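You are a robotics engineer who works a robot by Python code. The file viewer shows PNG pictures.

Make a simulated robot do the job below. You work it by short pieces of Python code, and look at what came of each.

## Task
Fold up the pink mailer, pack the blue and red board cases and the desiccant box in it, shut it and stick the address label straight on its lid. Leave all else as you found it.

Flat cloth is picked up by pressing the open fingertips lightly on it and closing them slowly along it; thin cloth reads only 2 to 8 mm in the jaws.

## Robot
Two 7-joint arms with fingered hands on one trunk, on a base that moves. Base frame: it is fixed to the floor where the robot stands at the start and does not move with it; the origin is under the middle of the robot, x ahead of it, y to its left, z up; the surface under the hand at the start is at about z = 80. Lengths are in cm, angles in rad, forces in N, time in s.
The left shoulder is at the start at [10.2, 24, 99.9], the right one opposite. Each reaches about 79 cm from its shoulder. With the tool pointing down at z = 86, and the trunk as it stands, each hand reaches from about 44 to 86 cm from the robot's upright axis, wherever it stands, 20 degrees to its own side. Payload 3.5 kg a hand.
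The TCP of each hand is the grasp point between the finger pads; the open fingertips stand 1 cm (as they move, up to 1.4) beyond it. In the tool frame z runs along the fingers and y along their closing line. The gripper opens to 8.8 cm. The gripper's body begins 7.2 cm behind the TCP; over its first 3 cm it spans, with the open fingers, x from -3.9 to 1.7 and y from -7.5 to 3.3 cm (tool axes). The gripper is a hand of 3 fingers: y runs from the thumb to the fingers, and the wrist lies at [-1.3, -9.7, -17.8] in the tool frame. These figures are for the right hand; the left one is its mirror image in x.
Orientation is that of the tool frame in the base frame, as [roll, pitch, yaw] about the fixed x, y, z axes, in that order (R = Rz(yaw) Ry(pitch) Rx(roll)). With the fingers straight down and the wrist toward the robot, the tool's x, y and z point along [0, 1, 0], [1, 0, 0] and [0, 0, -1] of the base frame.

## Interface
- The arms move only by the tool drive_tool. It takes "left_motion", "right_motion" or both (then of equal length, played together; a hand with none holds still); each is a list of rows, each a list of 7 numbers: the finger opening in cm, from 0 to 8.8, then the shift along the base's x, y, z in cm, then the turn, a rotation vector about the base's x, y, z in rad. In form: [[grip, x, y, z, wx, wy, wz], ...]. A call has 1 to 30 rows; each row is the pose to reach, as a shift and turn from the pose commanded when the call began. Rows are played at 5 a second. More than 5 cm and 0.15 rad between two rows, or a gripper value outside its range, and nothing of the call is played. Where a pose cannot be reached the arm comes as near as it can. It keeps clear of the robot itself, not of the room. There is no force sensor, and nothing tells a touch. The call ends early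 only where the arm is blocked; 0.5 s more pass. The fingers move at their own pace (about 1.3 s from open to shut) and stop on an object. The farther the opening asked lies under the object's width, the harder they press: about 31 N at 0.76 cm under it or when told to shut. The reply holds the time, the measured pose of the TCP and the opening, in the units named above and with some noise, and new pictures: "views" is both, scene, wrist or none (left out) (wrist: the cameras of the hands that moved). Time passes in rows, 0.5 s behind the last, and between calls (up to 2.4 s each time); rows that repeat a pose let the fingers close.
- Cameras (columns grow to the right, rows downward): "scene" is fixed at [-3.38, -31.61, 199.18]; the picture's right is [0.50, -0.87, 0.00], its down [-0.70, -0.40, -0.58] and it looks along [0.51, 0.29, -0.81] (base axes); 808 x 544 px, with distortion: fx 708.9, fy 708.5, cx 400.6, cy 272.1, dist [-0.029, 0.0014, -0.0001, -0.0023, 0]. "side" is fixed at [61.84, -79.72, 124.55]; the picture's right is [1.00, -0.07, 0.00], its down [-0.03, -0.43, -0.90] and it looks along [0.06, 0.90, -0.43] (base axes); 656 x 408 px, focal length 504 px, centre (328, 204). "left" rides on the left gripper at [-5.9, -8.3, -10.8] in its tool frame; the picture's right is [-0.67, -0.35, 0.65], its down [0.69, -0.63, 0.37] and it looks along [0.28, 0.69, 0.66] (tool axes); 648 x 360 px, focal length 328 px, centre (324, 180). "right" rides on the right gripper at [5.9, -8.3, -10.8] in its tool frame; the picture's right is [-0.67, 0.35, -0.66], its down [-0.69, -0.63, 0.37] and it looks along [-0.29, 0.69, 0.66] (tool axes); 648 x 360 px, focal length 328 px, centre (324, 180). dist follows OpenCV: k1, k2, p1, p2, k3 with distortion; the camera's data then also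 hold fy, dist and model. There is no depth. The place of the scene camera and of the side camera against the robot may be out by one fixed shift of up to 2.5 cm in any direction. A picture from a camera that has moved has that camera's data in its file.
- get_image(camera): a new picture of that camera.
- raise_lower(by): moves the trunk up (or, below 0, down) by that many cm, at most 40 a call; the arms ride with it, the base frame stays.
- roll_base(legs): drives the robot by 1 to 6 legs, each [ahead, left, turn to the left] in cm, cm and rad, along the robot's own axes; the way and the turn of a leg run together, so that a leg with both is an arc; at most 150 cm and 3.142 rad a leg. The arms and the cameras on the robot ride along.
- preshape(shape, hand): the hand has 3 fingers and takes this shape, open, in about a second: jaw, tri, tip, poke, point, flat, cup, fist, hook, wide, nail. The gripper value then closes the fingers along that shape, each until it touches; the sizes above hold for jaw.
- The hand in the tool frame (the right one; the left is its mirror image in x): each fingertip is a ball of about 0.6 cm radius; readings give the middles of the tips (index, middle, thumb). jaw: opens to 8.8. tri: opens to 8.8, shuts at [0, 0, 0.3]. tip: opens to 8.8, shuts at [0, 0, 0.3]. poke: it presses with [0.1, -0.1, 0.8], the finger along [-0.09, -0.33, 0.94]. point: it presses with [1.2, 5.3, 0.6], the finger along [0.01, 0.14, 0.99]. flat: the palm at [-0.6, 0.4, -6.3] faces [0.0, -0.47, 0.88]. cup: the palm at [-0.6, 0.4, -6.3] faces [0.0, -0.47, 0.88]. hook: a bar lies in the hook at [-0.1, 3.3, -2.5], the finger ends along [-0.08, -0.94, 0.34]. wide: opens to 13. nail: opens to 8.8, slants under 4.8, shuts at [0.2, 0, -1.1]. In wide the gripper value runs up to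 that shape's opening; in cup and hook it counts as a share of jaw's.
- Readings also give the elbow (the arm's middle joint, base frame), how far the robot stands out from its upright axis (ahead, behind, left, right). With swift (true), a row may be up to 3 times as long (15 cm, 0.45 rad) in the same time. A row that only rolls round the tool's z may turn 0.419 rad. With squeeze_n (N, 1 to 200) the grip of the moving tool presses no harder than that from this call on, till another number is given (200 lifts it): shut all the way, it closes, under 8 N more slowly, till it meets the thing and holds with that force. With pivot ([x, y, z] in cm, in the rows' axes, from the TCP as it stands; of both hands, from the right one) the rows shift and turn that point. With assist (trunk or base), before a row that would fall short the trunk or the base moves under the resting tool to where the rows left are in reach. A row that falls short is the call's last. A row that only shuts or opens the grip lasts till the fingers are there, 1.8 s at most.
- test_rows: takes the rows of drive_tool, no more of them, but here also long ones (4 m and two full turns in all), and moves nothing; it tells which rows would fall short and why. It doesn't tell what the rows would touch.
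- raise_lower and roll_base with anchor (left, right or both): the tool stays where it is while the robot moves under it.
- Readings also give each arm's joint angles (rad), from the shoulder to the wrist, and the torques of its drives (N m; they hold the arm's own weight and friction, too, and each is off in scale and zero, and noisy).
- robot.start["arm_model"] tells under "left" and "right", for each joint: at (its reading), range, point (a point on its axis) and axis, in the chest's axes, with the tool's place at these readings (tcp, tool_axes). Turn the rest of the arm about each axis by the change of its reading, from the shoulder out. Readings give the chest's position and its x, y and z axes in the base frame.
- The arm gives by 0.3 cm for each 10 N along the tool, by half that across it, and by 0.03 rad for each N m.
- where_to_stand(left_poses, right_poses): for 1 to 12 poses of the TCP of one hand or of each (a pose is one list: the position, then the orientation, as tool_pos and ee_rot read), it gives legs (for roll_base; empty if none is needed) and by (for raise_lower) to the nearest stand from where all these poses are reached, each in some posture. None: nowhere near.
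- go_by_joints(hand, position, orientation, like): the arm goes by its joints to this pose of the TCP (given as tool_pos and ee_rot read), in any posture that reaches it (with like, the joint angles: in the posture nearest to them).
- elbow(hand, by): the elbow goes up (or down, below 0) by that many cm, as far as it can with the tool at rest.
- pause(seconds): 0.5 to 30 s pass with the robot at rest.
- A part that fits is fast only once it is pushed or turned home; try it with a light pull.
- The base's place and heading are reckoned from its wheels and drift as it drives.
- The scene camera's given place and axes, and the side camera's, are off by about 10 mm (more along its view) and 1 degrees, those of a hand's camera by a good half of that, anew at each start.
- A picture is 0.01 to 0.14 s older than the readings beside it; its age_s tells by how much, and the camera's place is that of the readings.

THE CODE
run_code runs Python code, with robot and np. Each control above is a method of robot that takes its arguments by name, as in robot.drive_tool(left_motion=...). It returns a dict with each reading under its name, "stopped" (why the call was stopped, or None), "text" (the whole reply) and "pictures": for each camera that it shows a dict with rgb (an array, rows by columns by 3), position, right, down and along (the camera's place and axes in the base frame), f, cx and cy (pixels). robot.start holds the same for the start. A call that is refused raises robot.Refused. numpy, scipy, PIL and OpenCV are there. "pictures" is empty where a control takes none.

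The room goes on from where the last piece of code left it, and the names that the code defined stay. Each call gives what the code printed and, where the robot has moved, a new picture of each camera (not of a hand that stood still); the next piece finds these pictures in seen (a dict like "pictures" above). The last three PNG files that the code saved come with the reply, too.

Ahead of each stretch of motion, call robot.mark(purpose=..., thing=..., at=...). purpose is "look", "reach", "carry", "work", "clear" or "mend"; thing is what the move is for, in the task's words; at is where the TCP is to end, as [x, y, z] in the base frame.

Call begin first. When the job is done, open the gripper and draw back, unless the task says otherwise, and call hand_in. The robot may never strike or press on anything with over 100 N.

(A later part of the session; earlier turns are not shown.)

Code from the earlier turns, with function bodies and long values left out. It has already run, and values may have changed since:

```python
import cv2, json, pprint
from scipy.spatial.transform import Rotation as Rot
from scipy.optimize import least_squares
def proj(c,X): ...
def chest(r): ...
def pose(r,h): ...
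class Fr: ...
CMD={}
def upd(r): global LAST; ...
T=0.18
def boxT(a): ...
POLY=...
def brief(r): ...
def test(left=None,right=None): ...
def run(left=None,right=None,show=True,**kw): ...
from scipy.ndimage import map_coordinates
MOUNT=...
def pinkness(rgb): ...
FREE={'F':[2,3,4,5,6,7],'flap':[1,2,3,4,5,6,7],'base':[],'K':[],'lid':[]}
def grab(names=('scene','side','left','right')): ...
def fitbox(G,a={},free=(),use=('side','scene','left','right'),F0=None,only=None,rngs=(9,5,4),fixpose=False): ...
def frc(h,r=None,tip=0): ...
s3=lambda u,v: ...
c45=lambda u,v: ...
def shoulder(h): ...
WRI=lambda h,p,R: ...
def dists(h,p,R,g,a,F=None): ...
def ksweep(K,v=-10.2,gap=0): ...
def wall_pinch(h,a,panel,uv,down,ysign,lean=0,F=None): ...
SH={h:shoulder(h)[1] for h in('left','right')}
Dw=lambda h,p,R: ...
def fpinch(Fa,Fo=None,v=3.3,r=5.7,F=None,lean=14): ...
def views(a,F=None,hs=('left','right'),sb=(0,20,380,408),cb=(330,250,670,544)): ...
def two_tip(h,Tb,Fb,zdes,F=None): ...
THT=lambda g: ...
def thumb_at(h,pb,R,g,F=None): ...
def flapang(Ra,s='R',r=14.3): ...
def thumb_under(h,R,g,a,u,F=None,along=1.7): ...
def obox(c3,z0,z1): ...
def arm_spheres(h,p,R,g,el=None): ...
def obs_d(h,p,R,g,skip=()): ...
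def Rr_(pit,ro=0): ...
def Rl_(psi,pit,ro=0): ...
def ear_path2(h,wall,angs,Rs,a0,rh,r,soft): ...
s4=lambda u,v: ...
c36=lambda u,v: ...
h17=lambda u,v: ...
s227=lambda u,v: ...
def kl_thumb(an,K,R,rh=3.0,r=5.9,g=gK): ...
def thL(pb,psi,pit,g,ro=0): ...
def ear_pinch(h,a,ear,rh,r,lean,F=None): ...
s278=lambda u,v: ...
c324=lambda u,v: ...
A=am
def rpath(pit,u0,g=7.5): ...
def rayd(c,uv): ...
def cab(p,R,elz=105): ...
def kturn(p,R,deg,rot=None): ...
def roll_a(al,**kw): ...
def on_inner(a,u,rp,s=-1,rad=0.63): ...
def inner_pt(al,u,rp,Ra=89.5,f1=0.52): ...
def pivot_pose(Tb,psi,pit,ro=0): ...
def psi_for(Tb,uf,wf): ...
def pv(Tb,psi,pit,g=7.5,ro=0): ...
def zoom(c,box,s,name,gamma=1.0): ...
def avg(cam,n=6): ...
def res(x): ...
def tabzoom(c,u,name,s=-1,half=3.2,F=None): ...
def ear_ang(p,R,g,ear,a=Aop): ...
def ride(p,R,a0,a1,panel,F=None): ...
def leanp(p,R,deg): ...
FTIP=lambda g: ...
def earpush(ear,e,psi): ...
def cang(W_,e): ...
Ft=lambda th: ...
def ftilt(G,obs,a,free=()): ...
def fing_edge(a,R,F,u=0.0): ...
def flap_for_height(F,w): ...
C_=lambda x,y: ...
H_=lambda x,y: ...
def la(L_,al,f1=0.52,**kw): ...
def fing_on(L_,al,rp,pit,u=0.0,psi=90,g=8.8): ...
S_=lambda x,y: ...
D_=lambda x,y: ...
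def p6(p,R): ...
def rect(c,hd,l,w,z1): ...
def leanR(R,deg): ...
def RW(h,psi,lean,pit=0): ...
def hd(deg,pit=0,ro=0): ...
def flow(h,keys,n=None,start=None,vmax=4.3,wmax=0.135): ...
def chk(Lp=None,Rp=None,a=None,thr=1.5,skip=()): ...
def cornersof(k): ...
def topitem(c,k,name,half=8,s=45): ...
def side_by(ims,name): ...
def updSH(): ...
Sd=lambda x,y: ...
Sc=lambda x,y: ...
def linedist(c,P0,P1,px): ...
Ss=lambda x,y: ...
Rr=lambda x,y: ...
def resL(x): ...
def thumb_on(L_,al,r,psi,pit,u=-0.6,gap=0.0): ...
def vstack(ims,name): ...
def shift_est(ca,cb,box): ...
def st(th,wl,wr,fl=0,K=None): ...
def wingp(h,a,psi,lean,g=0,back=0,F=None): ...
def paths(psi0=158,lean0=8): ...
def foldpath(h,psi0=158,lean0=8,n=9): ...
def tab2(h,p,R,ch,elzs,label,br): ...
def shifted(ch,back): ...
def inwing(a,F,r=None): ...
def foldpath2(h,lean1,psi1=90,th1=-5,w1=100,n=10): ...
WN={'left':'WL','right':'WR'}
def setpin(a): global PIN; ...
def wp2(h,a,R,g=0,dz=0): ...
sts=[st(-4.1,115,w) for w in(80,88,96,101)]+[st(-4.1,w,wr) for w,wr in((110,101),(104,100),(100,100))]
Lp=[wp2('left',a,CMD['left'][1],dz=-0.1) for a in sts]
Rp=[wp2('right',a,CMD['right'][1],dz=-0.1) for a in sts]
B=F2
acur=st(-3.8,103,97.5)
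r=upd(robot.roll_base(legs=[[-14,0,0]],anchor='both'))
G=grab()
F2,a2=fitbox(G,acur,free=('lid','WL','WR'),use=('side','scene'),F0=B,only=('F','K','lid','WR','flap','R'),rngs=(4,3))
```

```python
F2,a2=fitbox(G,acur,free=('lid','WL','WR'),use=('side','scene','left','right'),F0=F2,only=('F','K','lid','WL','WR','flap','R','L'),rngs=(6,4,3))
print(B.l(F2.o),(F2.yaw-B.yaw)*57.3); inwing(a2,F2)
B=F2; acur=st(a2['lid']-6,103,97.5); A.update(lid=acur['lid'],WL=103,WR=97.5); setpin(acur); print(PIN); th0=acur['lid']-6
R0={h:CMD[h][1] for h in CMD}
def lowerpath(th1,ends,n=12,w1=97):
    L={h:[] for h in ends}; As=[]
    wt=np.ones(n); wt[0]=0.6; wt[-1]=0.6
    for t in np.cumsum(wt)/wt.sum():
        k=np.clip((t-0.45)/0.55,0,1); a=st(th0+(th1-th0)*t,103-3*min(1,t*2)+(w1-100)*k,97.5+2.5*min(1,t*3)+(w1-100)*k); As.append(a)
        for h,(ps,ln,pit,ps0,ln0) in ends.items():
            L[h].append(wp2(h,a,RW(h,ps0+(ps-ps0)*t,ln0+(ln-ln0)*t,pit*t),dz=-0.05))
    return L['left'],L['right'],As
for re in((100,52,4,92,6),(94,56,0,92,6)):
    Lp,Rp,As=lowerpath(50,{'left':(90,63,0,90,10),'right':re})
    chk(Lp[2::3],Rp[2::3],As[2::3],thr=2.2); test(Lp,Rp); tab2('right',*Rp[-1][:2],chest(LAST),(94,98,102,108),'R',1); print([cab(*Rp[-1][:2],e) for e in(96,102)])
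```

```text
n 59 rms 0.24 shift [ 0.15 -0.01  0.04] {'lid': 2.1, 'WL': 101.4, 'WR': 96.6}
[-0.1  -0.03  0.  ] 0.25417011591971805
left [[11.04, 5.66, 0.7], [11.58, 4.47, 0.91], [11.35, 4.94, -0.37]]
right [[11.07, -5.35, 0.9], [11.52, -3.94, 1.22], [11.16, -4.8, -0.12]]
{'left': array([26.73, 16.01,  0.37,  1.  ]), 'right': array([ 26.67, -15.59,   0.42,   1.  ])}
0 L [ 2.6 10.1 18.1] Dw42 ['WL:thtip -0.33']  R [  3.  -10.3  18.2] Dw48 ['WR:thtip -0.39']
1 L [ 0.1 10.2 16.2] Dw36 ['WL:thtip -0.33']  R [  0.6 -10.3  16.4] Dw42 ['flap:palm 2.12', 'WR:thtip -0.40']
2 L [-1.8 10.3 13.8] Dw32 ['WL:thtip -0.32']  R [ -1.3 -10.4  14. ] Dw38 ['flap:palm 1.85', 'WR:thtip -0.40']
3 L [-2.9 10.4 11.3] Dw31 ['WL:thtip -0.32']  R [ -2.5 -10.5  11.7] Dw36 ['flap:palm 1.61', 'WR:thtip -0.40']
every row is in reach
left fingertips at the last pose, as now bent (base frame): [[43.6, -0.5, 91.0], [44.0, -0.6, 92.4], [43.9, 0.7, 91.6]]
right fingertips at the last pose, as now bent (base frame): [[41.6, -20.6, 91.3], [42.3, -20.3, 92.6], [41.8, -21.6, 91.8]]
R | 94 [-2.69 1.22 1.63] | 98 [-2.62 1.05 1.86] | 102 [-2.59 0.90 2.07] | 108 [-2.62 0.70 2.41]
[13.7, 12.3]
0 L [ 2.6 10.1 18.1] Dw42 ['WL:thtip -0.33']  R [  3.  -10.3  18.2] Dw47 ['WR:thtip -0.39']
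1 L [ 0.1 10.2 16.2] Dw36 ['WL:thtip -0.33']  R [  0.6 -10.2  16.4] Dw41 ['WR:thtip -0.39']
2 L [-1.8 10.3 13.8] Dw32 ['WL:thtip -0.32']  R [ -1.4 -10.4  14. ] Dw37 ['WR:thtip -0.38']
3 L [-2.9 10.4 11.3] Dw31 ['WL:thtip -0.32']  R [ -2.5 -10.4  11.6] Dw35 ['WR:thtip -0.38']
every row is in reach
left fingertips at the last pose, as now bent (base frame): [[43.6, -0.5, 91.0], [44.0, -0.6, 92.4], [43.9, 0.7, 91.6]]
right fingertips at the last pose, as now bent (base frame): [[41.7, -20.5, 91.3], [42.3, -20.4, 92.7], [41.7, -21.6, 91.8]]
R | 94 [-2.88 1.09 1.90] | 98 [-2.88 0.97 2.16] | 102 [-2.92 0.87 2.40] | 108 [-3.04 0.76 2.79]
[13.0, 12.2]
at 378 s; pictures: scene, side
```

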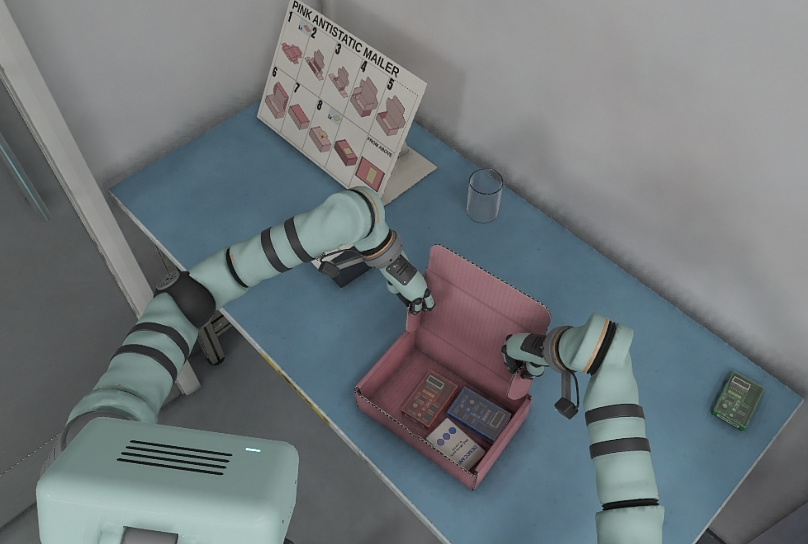

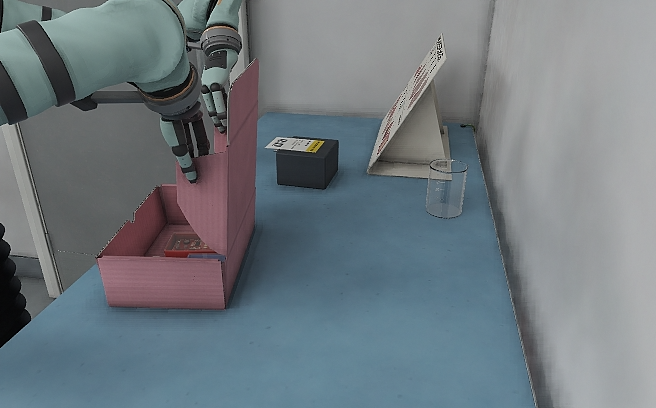

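```python
Lp,Rp,As=lowerpath(50,{'left':(90,63,0,90,10),'right':(100,53,4,92,6)},n=14)
robot.mark(purpose='work',thing='lid of the pink mailer',at=[float(x) for x in Lp[-1][0]])
r=run(Lp,Rp)
G=grab()
F2,a2=fitbox(G,As[-1],free=('lid','WL','WR'),use=('side','scene'),F0=B,only=('F','lid','WR','flap','R','L'),rngs=(5,3,3))
print(B.l(F2.o),(F2.yaw-B.yaw)*57.3)
views(a2,F2); inwing(a2,F2); print(frc('left'),frc('right'))
```

```text
NOTE ["left joints allow a turn about the tool's z of: [4.014, -1.222]", "right joints allow a turn about the tool's z of: [0.349, -3.142]"]
t 381.6 stopped None
left jaw tcp [-3.28 10.66 11.7 ] err(B) [-0.43  0.21  0.38] rot [-0.02 -0.03  0.66] open 0.07
   tips [[-3.25, 10.3, 11.12], [-2.78, 10.18, 12.41], [-2.97, 11.38, 11.65]] tool [[-0.51, 0.36, 0.29], [0.86, 0.48, 0.12], [0.1, -0.72, 0.3]]
   q [0.218, 0.703, -0.321, 2.225, 0.845, -0.874, -0.906] tau [5.04, 3.65, 3.24, 4.72, 0.33, 0.52, 0.1] elb [11.07, 31.79, 92.27]
right wide tcp [ -2.86 -10.41  12.  ] err(B) [-0.36  0.06  0.35] rot [ 0.27 -0.27 -0.19] open 0.32
   tips [[-3.05, -10.11, 11.42], [-2.34, -9.88, 12.62], [-2.59, -11.35, 11.86]] tool [[0.52, 0.38, 0.22], [-0.88, 0.38, 0.07], [0.11, -0.96, 0.23]]
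   q [0.826, 0.799, -0.852, 2.051, -2.637, 0.93, 2.054] tau [9.35, 2.58, 5.06, 1.84, 0.01, -0.66, -0.07] elb [11.57, -52.64, 101.19]
n 13 rms 0.58 shift [0.77 0.36 0.65] {'lid': 56.1, 'WL': 97.0, 'WR': 97.0}
[0.72 0.44 0.  ] 0.6454232714906616
left [[11.94, 5.66, 0.81], [12.42, 4.38, 1.09], [12.07, 4.93, -0.19]]
right [[12.16, -5.37, 0.23], [12.39, -4.03, 0.61], [12.11, -4.6, -0.94]]
[-6.06  0.21 -3.12] [-3.3  -4.42  3.15]
at 382 s; pictures: scene, right, left, side, s.png, c.png, h.png
```

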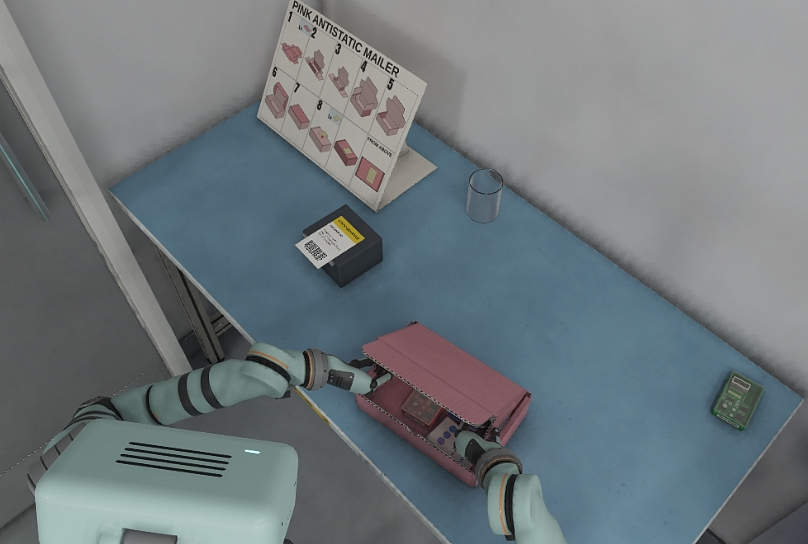

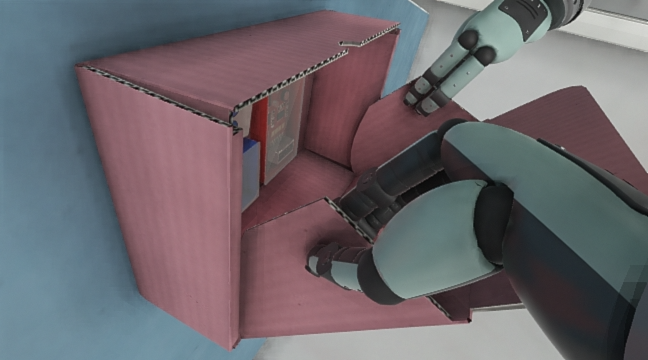

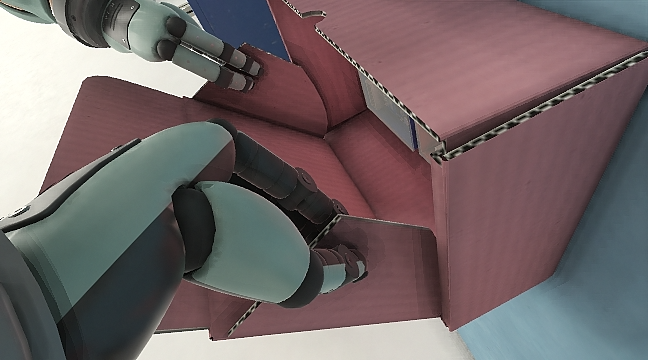

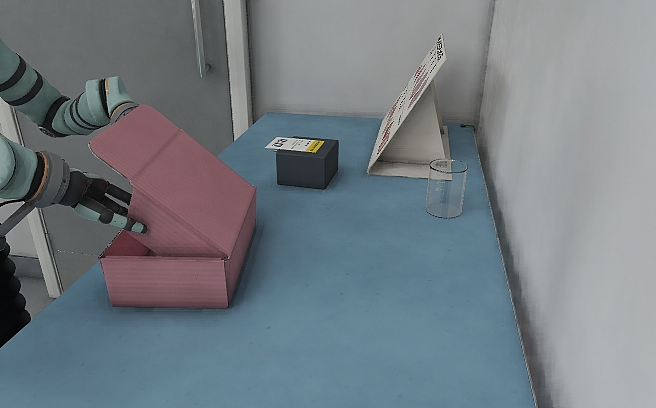

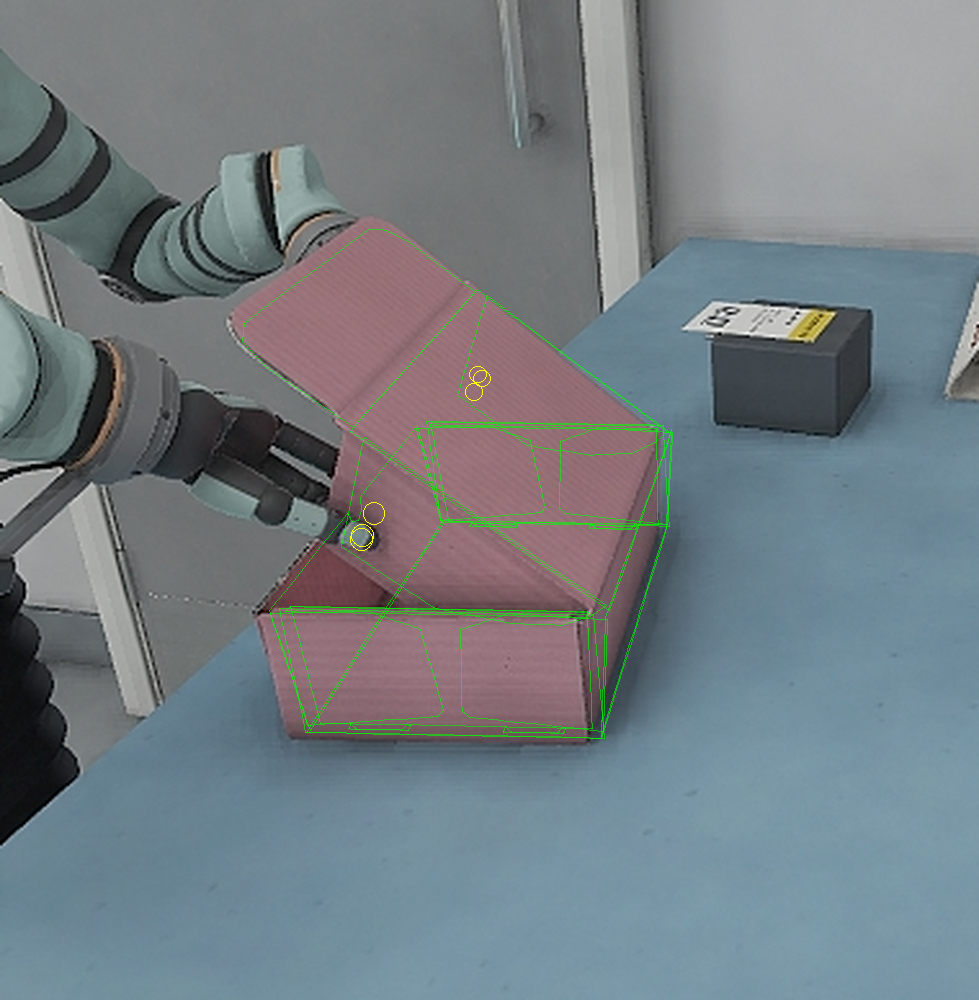

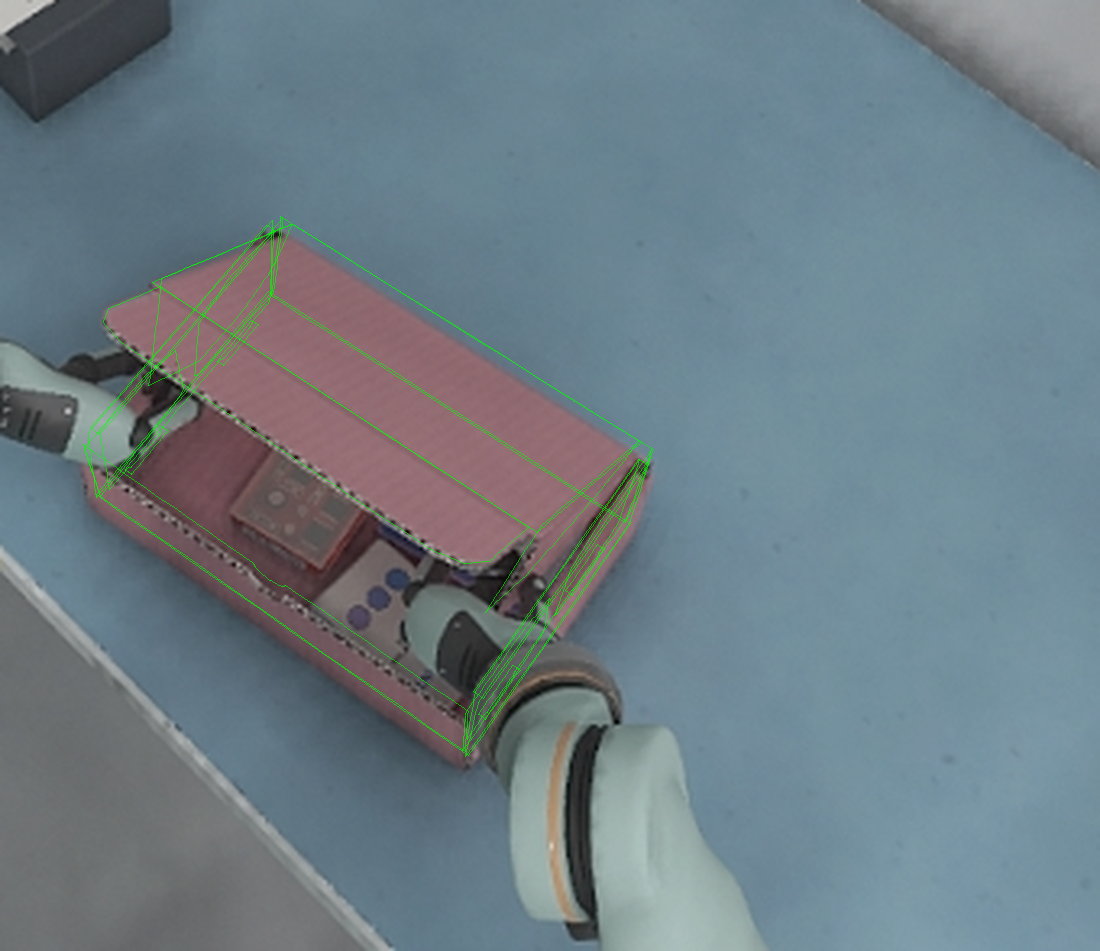

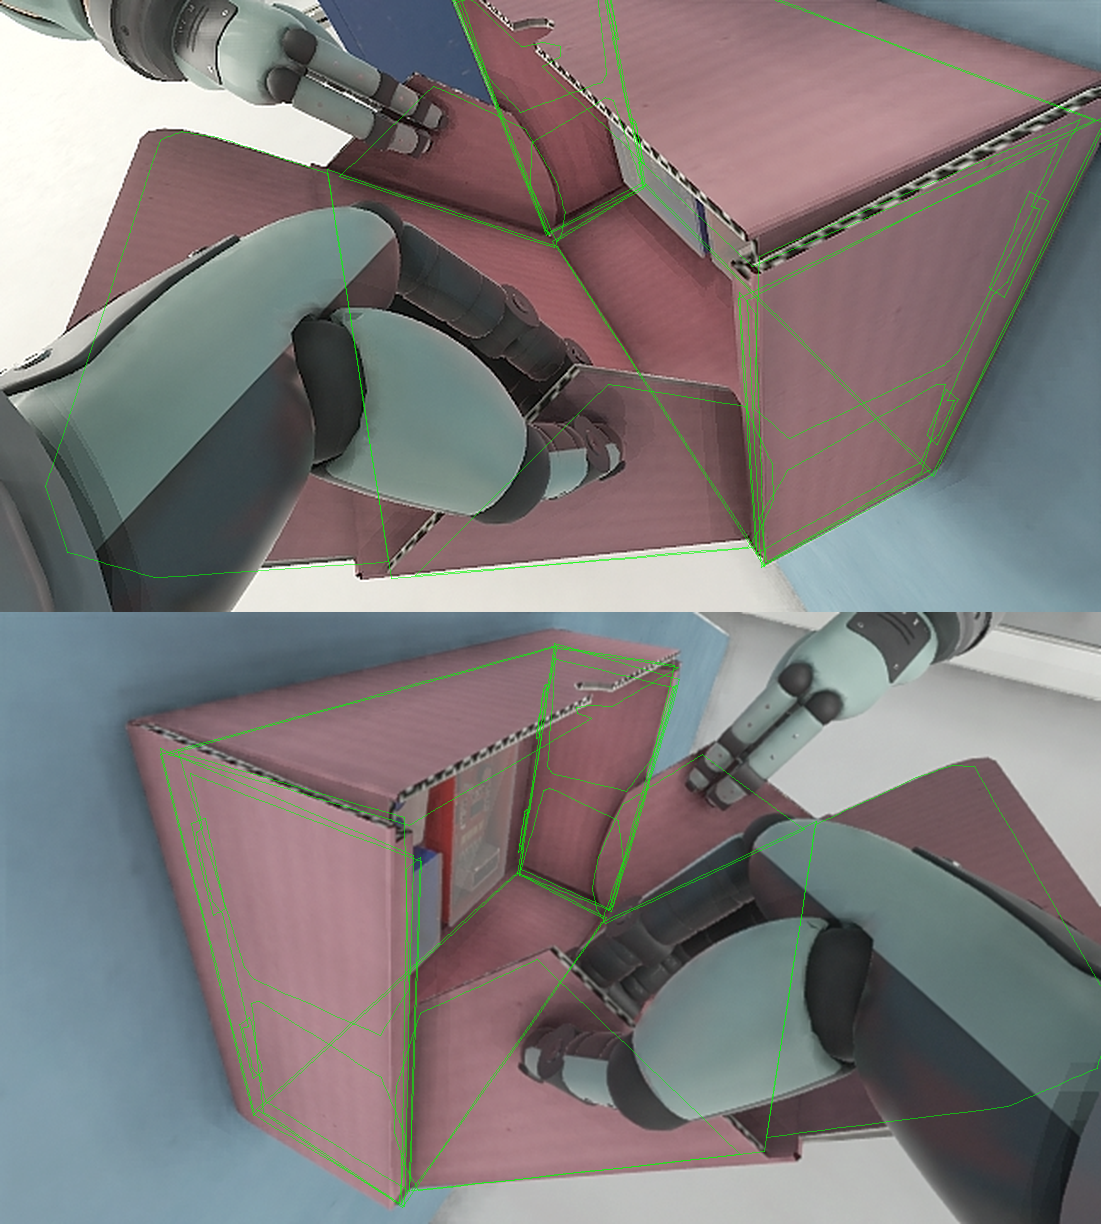

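```python
print(FREE)
F1=Fr(B.w([0.35,0,0]),B.yaw); a1={**st(49,97,97,0,K=89.5),'F':85}
F2,a2=fitbox(G,a1,free=('lid','K','F','flap','WL','WR'),use=('side','scene','left','right'),F0=F1,only=('F','K','lid','WR','WL','flap','R','L','base'),rngs=(8,5,3))
print(B.l(F2.o),(F2.yaw-B.yaw)*57.3)
views(a2,F2); inwing(a2,F2)
```

```text
{'F': [2, 3, 4, 5, 6, 7], 'flap': [1, 2, 3, 4, 5, 6, 7], 'base': [], 'K': [], 'lid': [], 'FL': [2, 3, 4], 'KL': [2, 3, 4], 'L': [], 'L1': [], 'L2': [1, 2, 6, 10, 11], 'WL': [4, 5], 'FR': [2, 3, 4], 'KR': [2, 3, 4], 'R': [], 'R1': [], 'R2': [1, 2, 6, 10, 11], 'WR': [4, 5]}
n 28 rms 0.44 shift [-2.77  0.58  1.14] {'lid': 66.8, 'K': 68.6, 'F': 85.0, 'flap': 2.7, 'WL': 62.7, 'WR': 96.4}
[-2.47  0.25  0.  ] 1.1422318368063824
left [[10.87, 4.09, 3.6], [11.44, 2.92, 3.13], [11.03, 4.06, 2.37]]
right [[11.23, -5.24, 0.46], [11.56, -3.92, 0.82], [11.23, -4.49, -0.72]]
at 382 s; pictures: s.png, c.png, h.png
```

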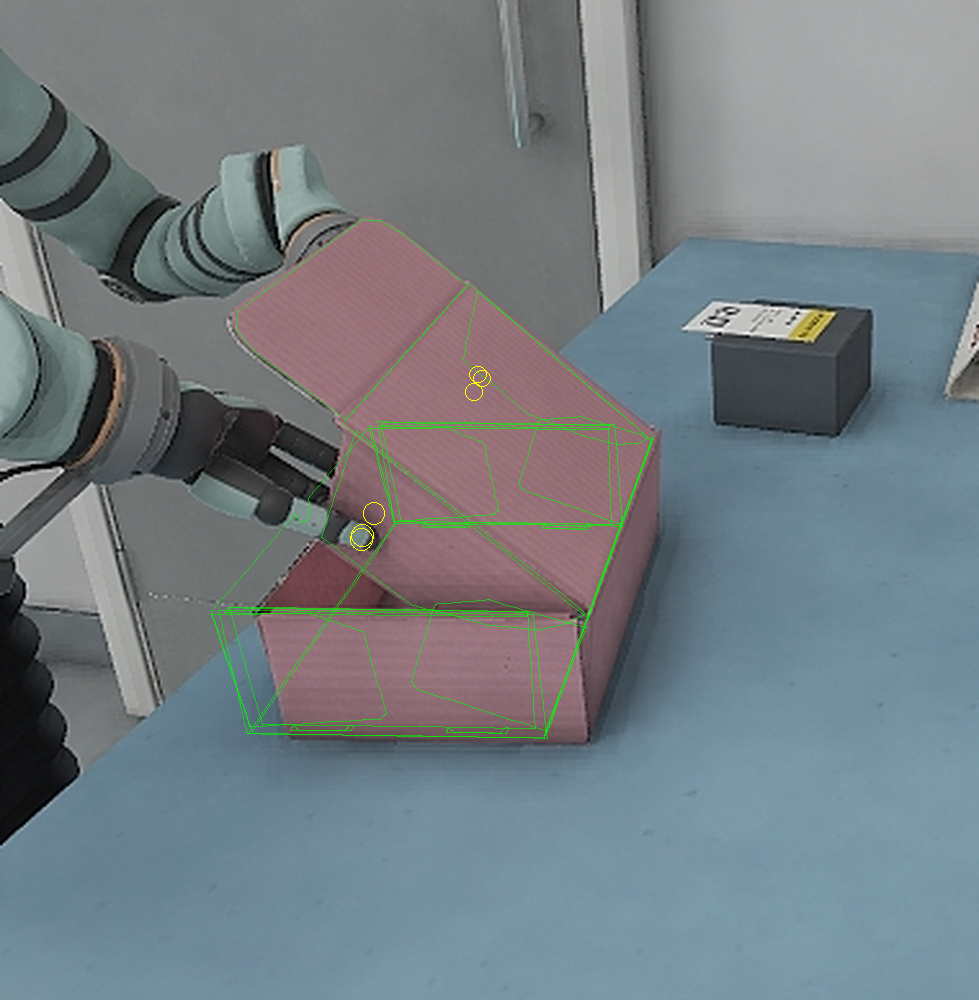

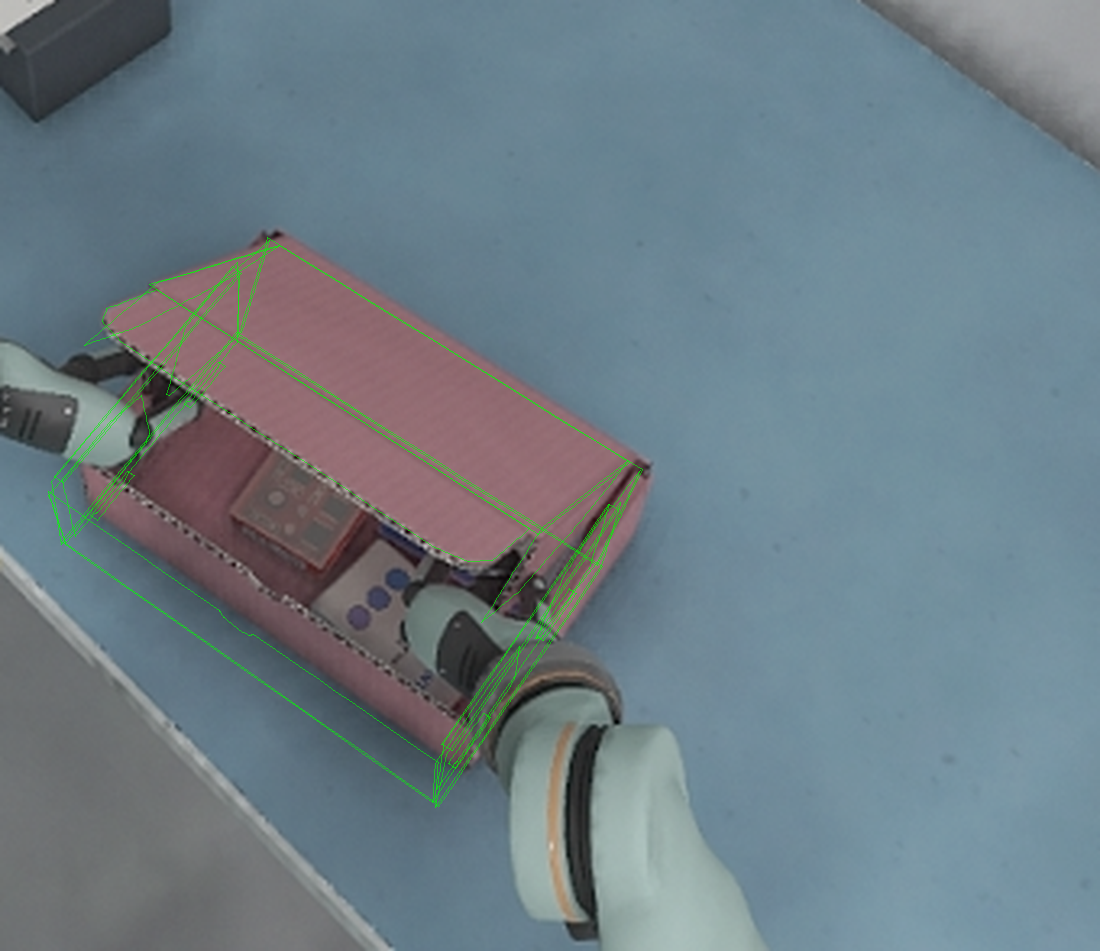

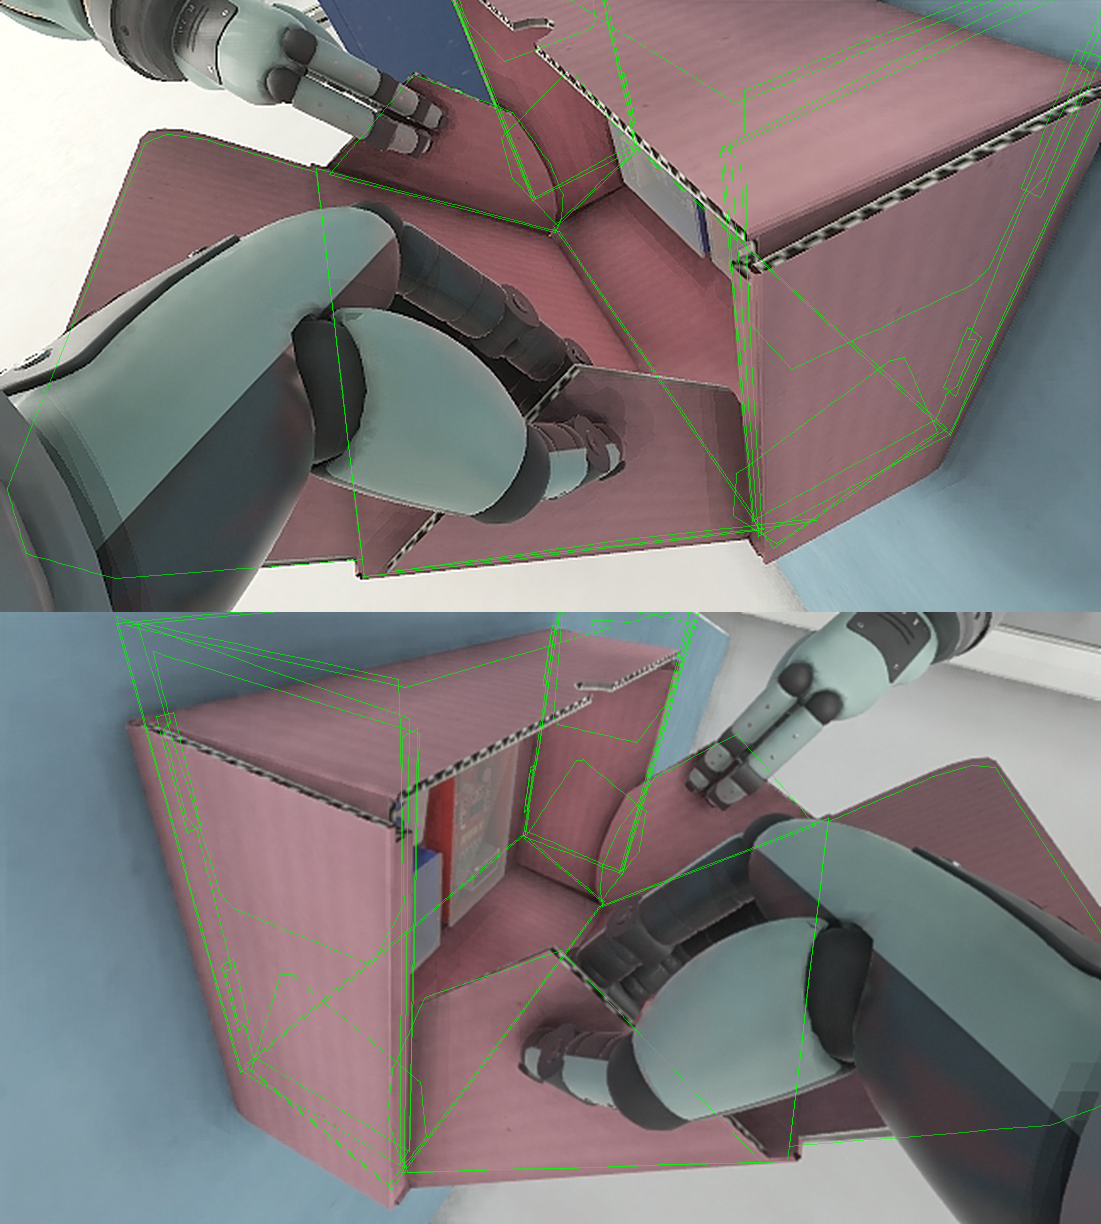

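```python
SILP=('base','F','K','lid','flap','L','R','L1','R1','WL','WR')
def sil_obs(c,F,a,rng=5,step=0.8):
    pk=cv2.GaussianBlur(pinkness(c['rgb']).astype(np.float32),(0,0),0.6); H_,W_=pk.shape; M=boxT(a); S=3
    mask=np.zeros((H_*S,W_*S),np.uint8); edges=[]
    for k in SILP:
        P2=np.array(POLY[k],float)
        for w in(0,T):
            Xl=np.c_[P2,np.full(len(P2),w),np.ones(len(P2))]; X=F.w((Xl@M[k].T)[:,:3])
            if ((X-c['position'])@c['along']).min()<1.5: continue
            cv2.fillPoly(mask,[np.round(proj(c,X)*S-0.5).astype(np.int32)],1); edges.append((k,Xl,X))
    out=[]
    for k,Xl,X in edges:
        for i in range(len(X)):
            j=(i+1)%len(X); Ln=np.linalg.norm(X[j]-X[i])
            if Ln<1.2: continue
            for t in np.arange(0.6,Ln-0.4,step)/Ln:
                Xp=X[i]+(X[j]-X[i])*t; uv=proj(c,Xp); d=proj(c,Xp+(X[j]-X[i])*0.01)-uv
                if np.linalg.norm(d)<1e-3 or not(rng+4<uv[0]<W_-rng-4 and rng+4<uv[1]<H_-rng-4): continue
                d/=np.linalg.norm(d); nr=np.array([d[1],-d[0]]); m=lambda q:mask[int(q[1]*S),int(q[0]*S)]
                if m(uv+nr*0.6) and not m(uv-nr*0.6): nr=-nr
                if m(uv+nr*0.6) or m(uv+nr*3) or not m(uv-nr*3): continue
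                s=np.arange(-rng-2,rng+2.01,0.25); q=uv+s[:,None]*nr-0.5; v=map_coordinates(pk,[q[:,1],q[:,0]],order=1)
                if v[:6].min()<0.11 or v[-6:].max()>0.06: continue
                th=(v[:6].mean()+max(v[-6:].mean(),-0.15))/2; jj=np.argmax(v<th)
                if jj==0: continue
                so=s[jj-1]+0.25*(v[jj-1]-th)/(v[jj-1]-v[jj]); out.append((k,Xl[i]+(Xl[j]-Xl[i])*t,uv+so*nr,nr))
    return out
def fitsil(G,a,free=(),use=('side','scene'),F0=None,rngs=(6,4,3),sd=3,psd=15):
    F0=F0 or B; x0=np.r_[0,0,0,[a.get(k,0) for k in free]].astype(float); x=x0.copy()
    mk=lambda x:(Fr(F0.o+F0.R@[x[0],x[1],0],F0.yaw+x[2]/57.3),{**a,**{k:float(v) for k,v in zip(free,x[3:])}})
    for rng in rngs:
        F,aa=mk(x); EO=[]
        for n in use:
            E=sil_obs(G[n],F,aa,rng*2 if n in MOUNT else rng)
            for k in set(e[0] for e in E):
                Ek=[e for e in E if e[0]==k]; EO.append((n,k,*[np.array([e[i] for e in Ek]) for i in(1,2,3)]))
        def res(x):
            F,aa=mk(x); M=boxT(aa); out=[]
            for n,k,Xl,uv,nr in EO: out+=list(((proj(G[n],F.w((Xl@M[k].T)[:,:3]))-uv)*nr).sum(1)/(4 if n in MOUNT else 0.7))
            return np.r_[out,x[:3]/sd,(x[3:]-x0[3:])/psd]
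        sol=least_squares(res,x,loss='soft_l1'); x=sol.x
    F,aa=mk(x); print('n',len(sol.fun),'rms %.2f'%np.sqrt(np.mean(sol.fun**2)),'vs B',B.l(F.o).round(2),round((F.yaw-B.yaw)*57.3,2),{k:round(aa[k],1) for k in free},'theta %.1f'%(aa['K']+aa['lid']-90))
    return F,aa
a1={**st(49,97,97,0,K=87),'F':85}
F2,a2=fitsil(G,a1,free=('lid','K','F','flap'),F0=F1)
F3,a3=fitsil(G,a2,free=('lid','K','F','flap','L','R'),use=('side','scene','left','right'),F0=F2)
views(a3,F3); inwing(a3,F3)
```

```text
n 432 rms 0.68 vs B [0.02 0.09 0.  ] 0.38 {'lid': 51.9, 'K': 85.6, 'F': 86.6, 'flap': 0.1} theta 47.6
n 645 rms 0.65 vs B [0.   0.13 0.  ] 0.42 {'lid': 52.3, 'K': 85.5, 'F': 86.6, 'flap': -0.5, 'L': 88.8, 'R': 88.5} theta 47.8
left [[11.04, 5.52, 0.53], [11.56, 4.26, 0.81], [11.19, 4.8, -0.47]]
right [[11.21, -5.26, 0.54], [11.49, -3.93, 0.92], [11.17, -4.48, -0.63]]
at 382 s; pictures: s.png, c.png, h.png
```

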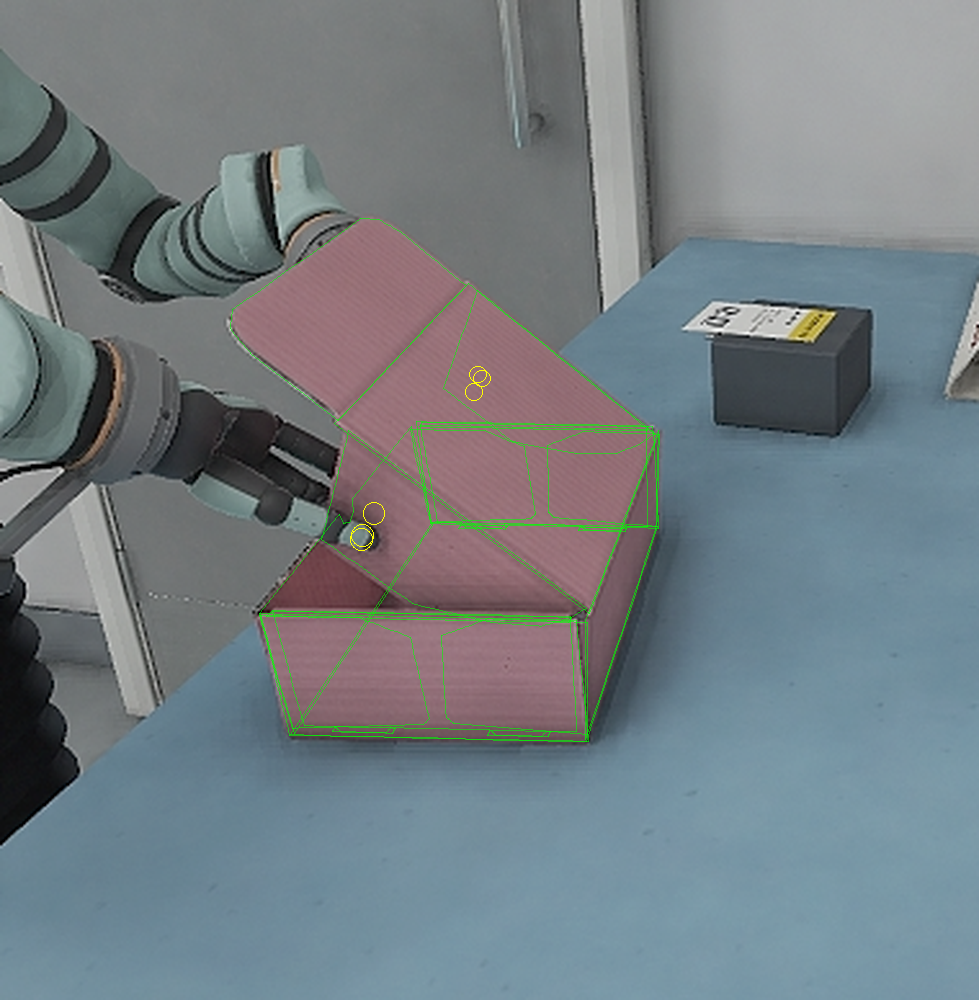

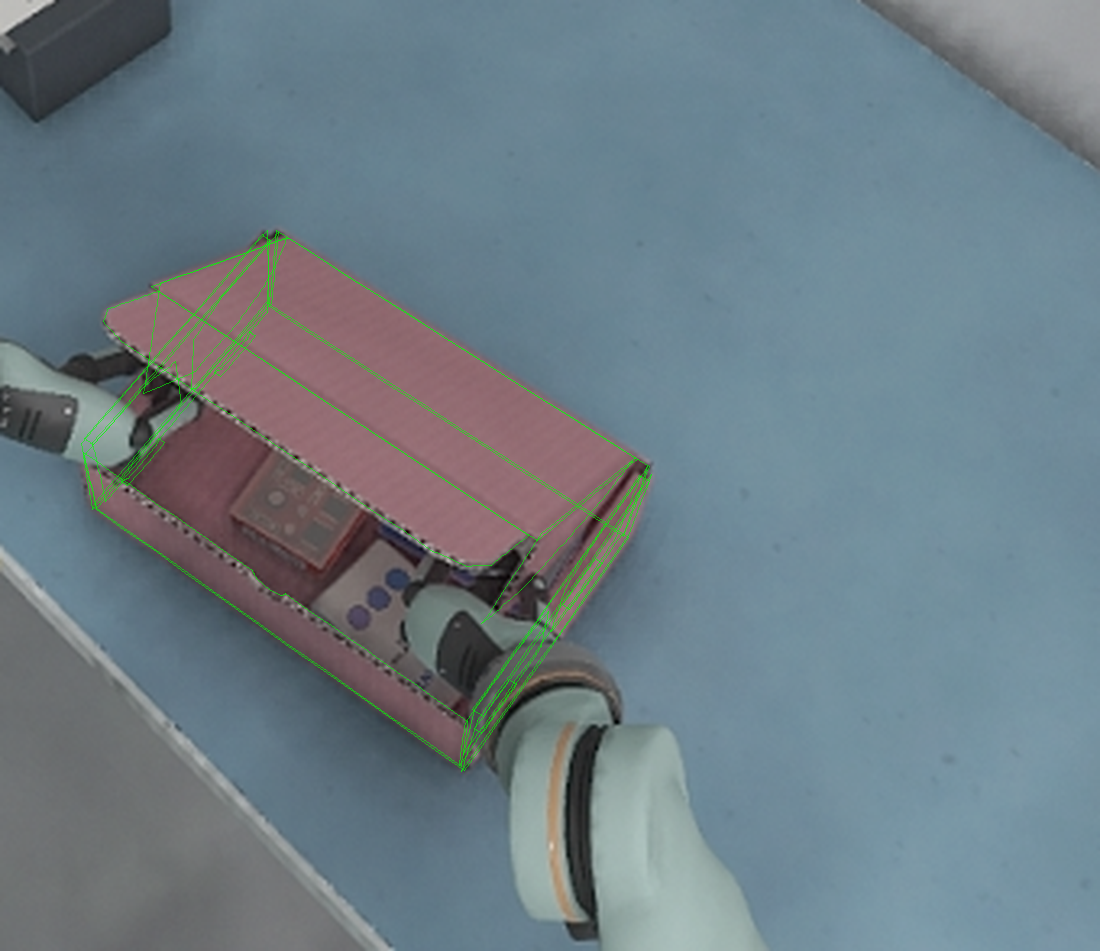

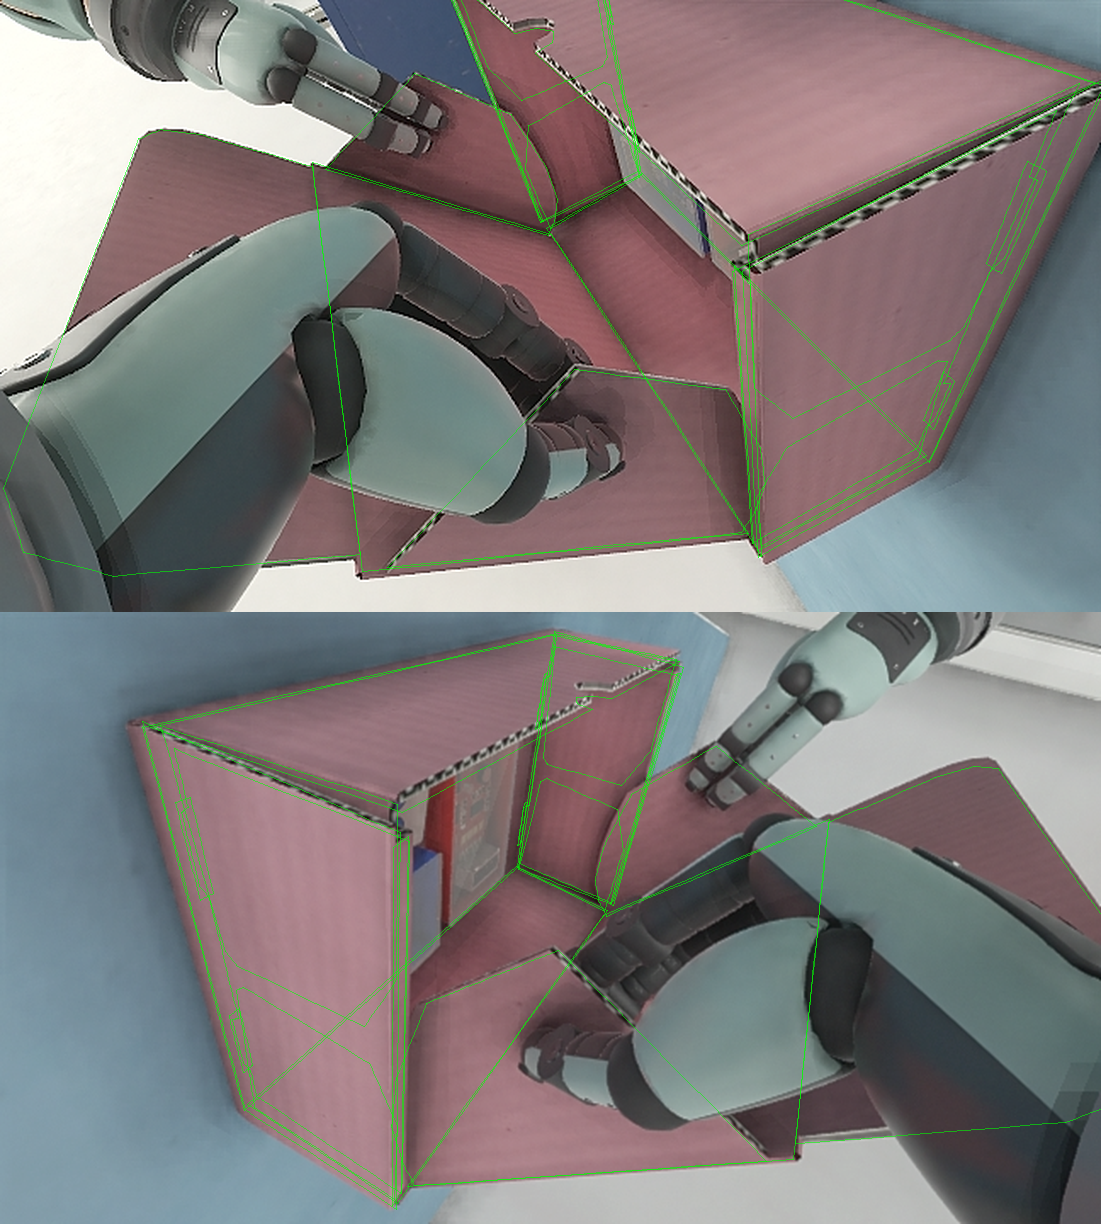

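```python
B=F3; A.update(K=85.5,F=86,lid=52.3,WL=97,WR=97,flap=0); acur=dict(A); setpin(acur)
ch=chest(LAST); print(SH,{h:B.l(SH[h]).round(1) for h in SH})
for nm,pt in(('start',(-6,2,23)),('mid',(-7.5,2,17)),('end',(-5.6,2,10.6))):
    for ps in(90,120,150,180):
        for ln in((0,20) if nm=='start' else (20,35) if nm=='mid' else (30,53)):
            p=B.w(pt); R=RW('left',ps,ln); tab2('left',p,R,ch,(96,102,108,114),'%s psi%d ln%d Dw%.0f'%(nm,ps,ln,Dw('left',p,R)),-1)
for ps,ln in((90,0),(90,-10),(75,0),(60,0)):
    p=B.w((9.6,-3,6)); R=RW('right',ps,ln); tab2('right',p,R,ch,(100,104,108,112),'abut psi%d ln%d Dw%.0f'%(ps,ln,Dw('right',p,R)),1)
def RL(head,tilt=0):
    z=np.array([np.cos(np.radians(head)),np.sin(np.radians(head)),0]); y=np.array([0,0,-1.]); x=np.cross(y,z); R=np.c_[x,y,z]
    return R@Rot.from_euler('x',-tilt,degrees=True).as_matrix()
print(RL(0,15))
for nm,p,R in(('label',np.array([58.7,25.5,87.4]),RL(-18.7)),('place',B.w((-4.6,0,10.5)),RL(B.yaw*57.3,15))):
    tab2('left',p,R,ch,(92,96,102,108,114),nm+' Dw%.0f'%Dw('left',p,R),0)
```

```text
{'left': array([  3.25,  13.84, 116.67]), 'right': array([ -4.3 , -32.83, 117.11])} {'left': array([-44.9,  19.9,  36.6]), 'right': array([-47.4, -27.4,  37. ])}
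start psi90 ln0 Dw41 | 96: - | 102 [2.16 -2.25 0.35] | 108 [2.15 -1.79 0.13] | 114 [2.20 -1.46 -0.03]
start psi90 ln20 Dw35 | 96 [1.92 -2.56 0.31] | 102 [1.81 -1.92 0.13] | 108 [1.79 -1.56 0.06] | 114 [1.79 -1.27 -0.00]
start psi120 ln0 Dw46 | 96: - | 102  | 108 [2.51 -2.18 -0.19] | 114 [2.56 -1.81 -0.46]
start psi120 ln20 Dw40 | 96: - | 102 [2.25 -2.44 -0.06] | 108 [2.17 -1.94 -0.32] | 114 [2.19 -1.60 -0.49]
start psi150 ln0 Dw50 | 96: - | 102: - | 108  | 114 [2.89 -2.33 -0.62]
start psi150 ln20 Dw44 | 96: - | 102  | 108 [2.57 -2.53 -0.38] | 114 [2.48 -2.07 -0.71]
start psi180 ln0 Dw52 | 96: - | 102: - | 108  | 114 
start psi180 ln20 Dw47 | 96: - | 102: - | 108  | 114 [2.83 -2.67 -0.69]
mid psi90 ln20 Dw34 | 96 [1.65 -1.95 0.03] | 102 [1.62 -1.58 0.01] | 108 [1.60 -1.30 0.00] | 114 [1.58 -1.03 -0.00]
mid psi90 ln35 Dw30 | 96 [1.33 -1.68 -0.11] | 102 [1.28 -1.41 -0.02] | 108 [1.22 -1.18 0.07] | 114 [1.12 -0.98 0.18]
mid psi120 ln20 Dw38 | 96 [2.14 -2.57 -0.08] | 102 [2.02 -1.98 -0.34] | 108 [2.02 -1.62 -0.48] | 114 [2.05 -1.33 -0.59]
mid psi120 ln35 Dw34 | 96 [1.77 -2.20 -0.36] | 102 [1.72 -1.79 -0.42] | 108 [1.70 -1.49 -0.46] | 114 [1.68 -1.22 -0.49]
mid psi150 ln20 Dw42 | 96: - | 102 [2.45 -2.61 -0.36] | 108 [2.32 -2.10 -0.69] | 114 [2.33 -1.76 -0.89]
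mid psi150 ln35 Dw37 | 96  | 102 [2.09 -2.36 -0.53] | 108 [2.02 -1.95 -0.70] | 114 [2.01 -1.64 -0.82]
mid psi180 ln20 Dw45 | 96: - | 102  | 108 [2.70 -2.71 -0.65] | 114 [2.53 -2.22 -1.03]
mid psi180 ln35 Dw40 | 96  | 102  | 108 [2.34 -2.50 -0.73] | 114 [2.23 -2.10 -0.97]
end psi90 ln30 Dw34 | 96 [1.27 -1.44 -0.26] | 102 [1.23 -1.17 -0.15] | 108 [1.16 -0.95 -0.03] | 114 [1.03 -0.74 0.13]
end psi90 ln53 Dw31 | 96 [0.66 -1.06 -0.28] | 102 [0.51 -0.96 0.03] | 108 [0.35 -0.91 0.35] | 114 [0.18 -0.90 0.70]
end psi120 ln30 Dw38 | 96 [1.65 -1.90 -0.59] | 102 [1.66 -1.55 -0.62] | 108 [1.67 -1.26 -0.65] | 114 [1.68 -0.99 -0.68]
end psi120 ln53 Dw32 | 96 [1.12 -1.51 -0.72] | 102 [1.08 -1.29 -0.58] | 108 [1.01 -1.10 -0.43] | 114 [0.89 -0.92 -0.24]
end psi150 ln30 Dw41 | 96 [2.00 -2.56 -0.64] | 102 [1.94 -2.05 -0.83] | 108 [1.95 -1.70 -0.94] | 114 [2.00 -1.41 -1.05]
end psi150 ln53 Dw35 | 96 [1.42 -2.06 -0.89] | 102 [1.42 -1.78 -0.84] | 108 [1.41 -1.53 -0.80] | 114 [1.37 -1.29 -0.75]
end psi180 ln30 Dw44 | 96  | 102 [2.24 -2.63 -0.84] | 108 [2.14 -2.16 -1.09] | 114 [2.15 -1.82 -1.25]
end psi180 ln53 Dw37 | 96 [1.73 -2.70 -0.85] | 102 [1.68 -2.30 -0.92] | 108 [1.66 -2.00 -0.96] | 114 [1.65 -1.72 -0.98]
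abut psi90 ln0 Dw62 | 100: - | 104: - | 108: - | 112: -
abut psi90 ln-10 Dw64 | 100: - | 104: - | 108: - | 112: -
abut psi75 ln0 Dw59 | 100: - | 104: - | 108: - | 112: -
abut psi60 ln0 Dw57 | 100: - | 104 [-2.58 1.32 2.13] | 108 [-1.90 1.03 2.32] | 112 [-1.31 0.81 2.33]
[[ 0.   -0.26  0.97]
 [-1.    0.    0.  ]
 [ 0.   -0.97 -0.26]]
label Dw46 | 92 [1.13 -1.12 3.09][-2.62 1.12 -0.66] | 96 [1.17 -0.88 -3.06][-2.44 0.88 -0.38] | 102 [1.16 -0.60 -2.86][-2.29 0.60 -0.03] | 108 [1.01 -0.36 -2.56][-2.31 0.36 0.40] | 114 [0.17 -0.18 -1.55][-3.06 0.18 1.49]
place Dw35 | 92 [0.89 -2.33 -1.24][2.32 2.33 0.19] | 96 [1.04 -2.28 -1.03][2.53 2.28 0.45] | 102 [1.15 -2.14 -0.85][2.81 2.14 0.81] | 108 [1.20 -1.97 -0.73][3.05 1.97 1.12] | 114 [1.22 -1.78 -0.63][-3.03 1.78 1.40]
at 382 s; pictures: none, as the robot has not moved
```

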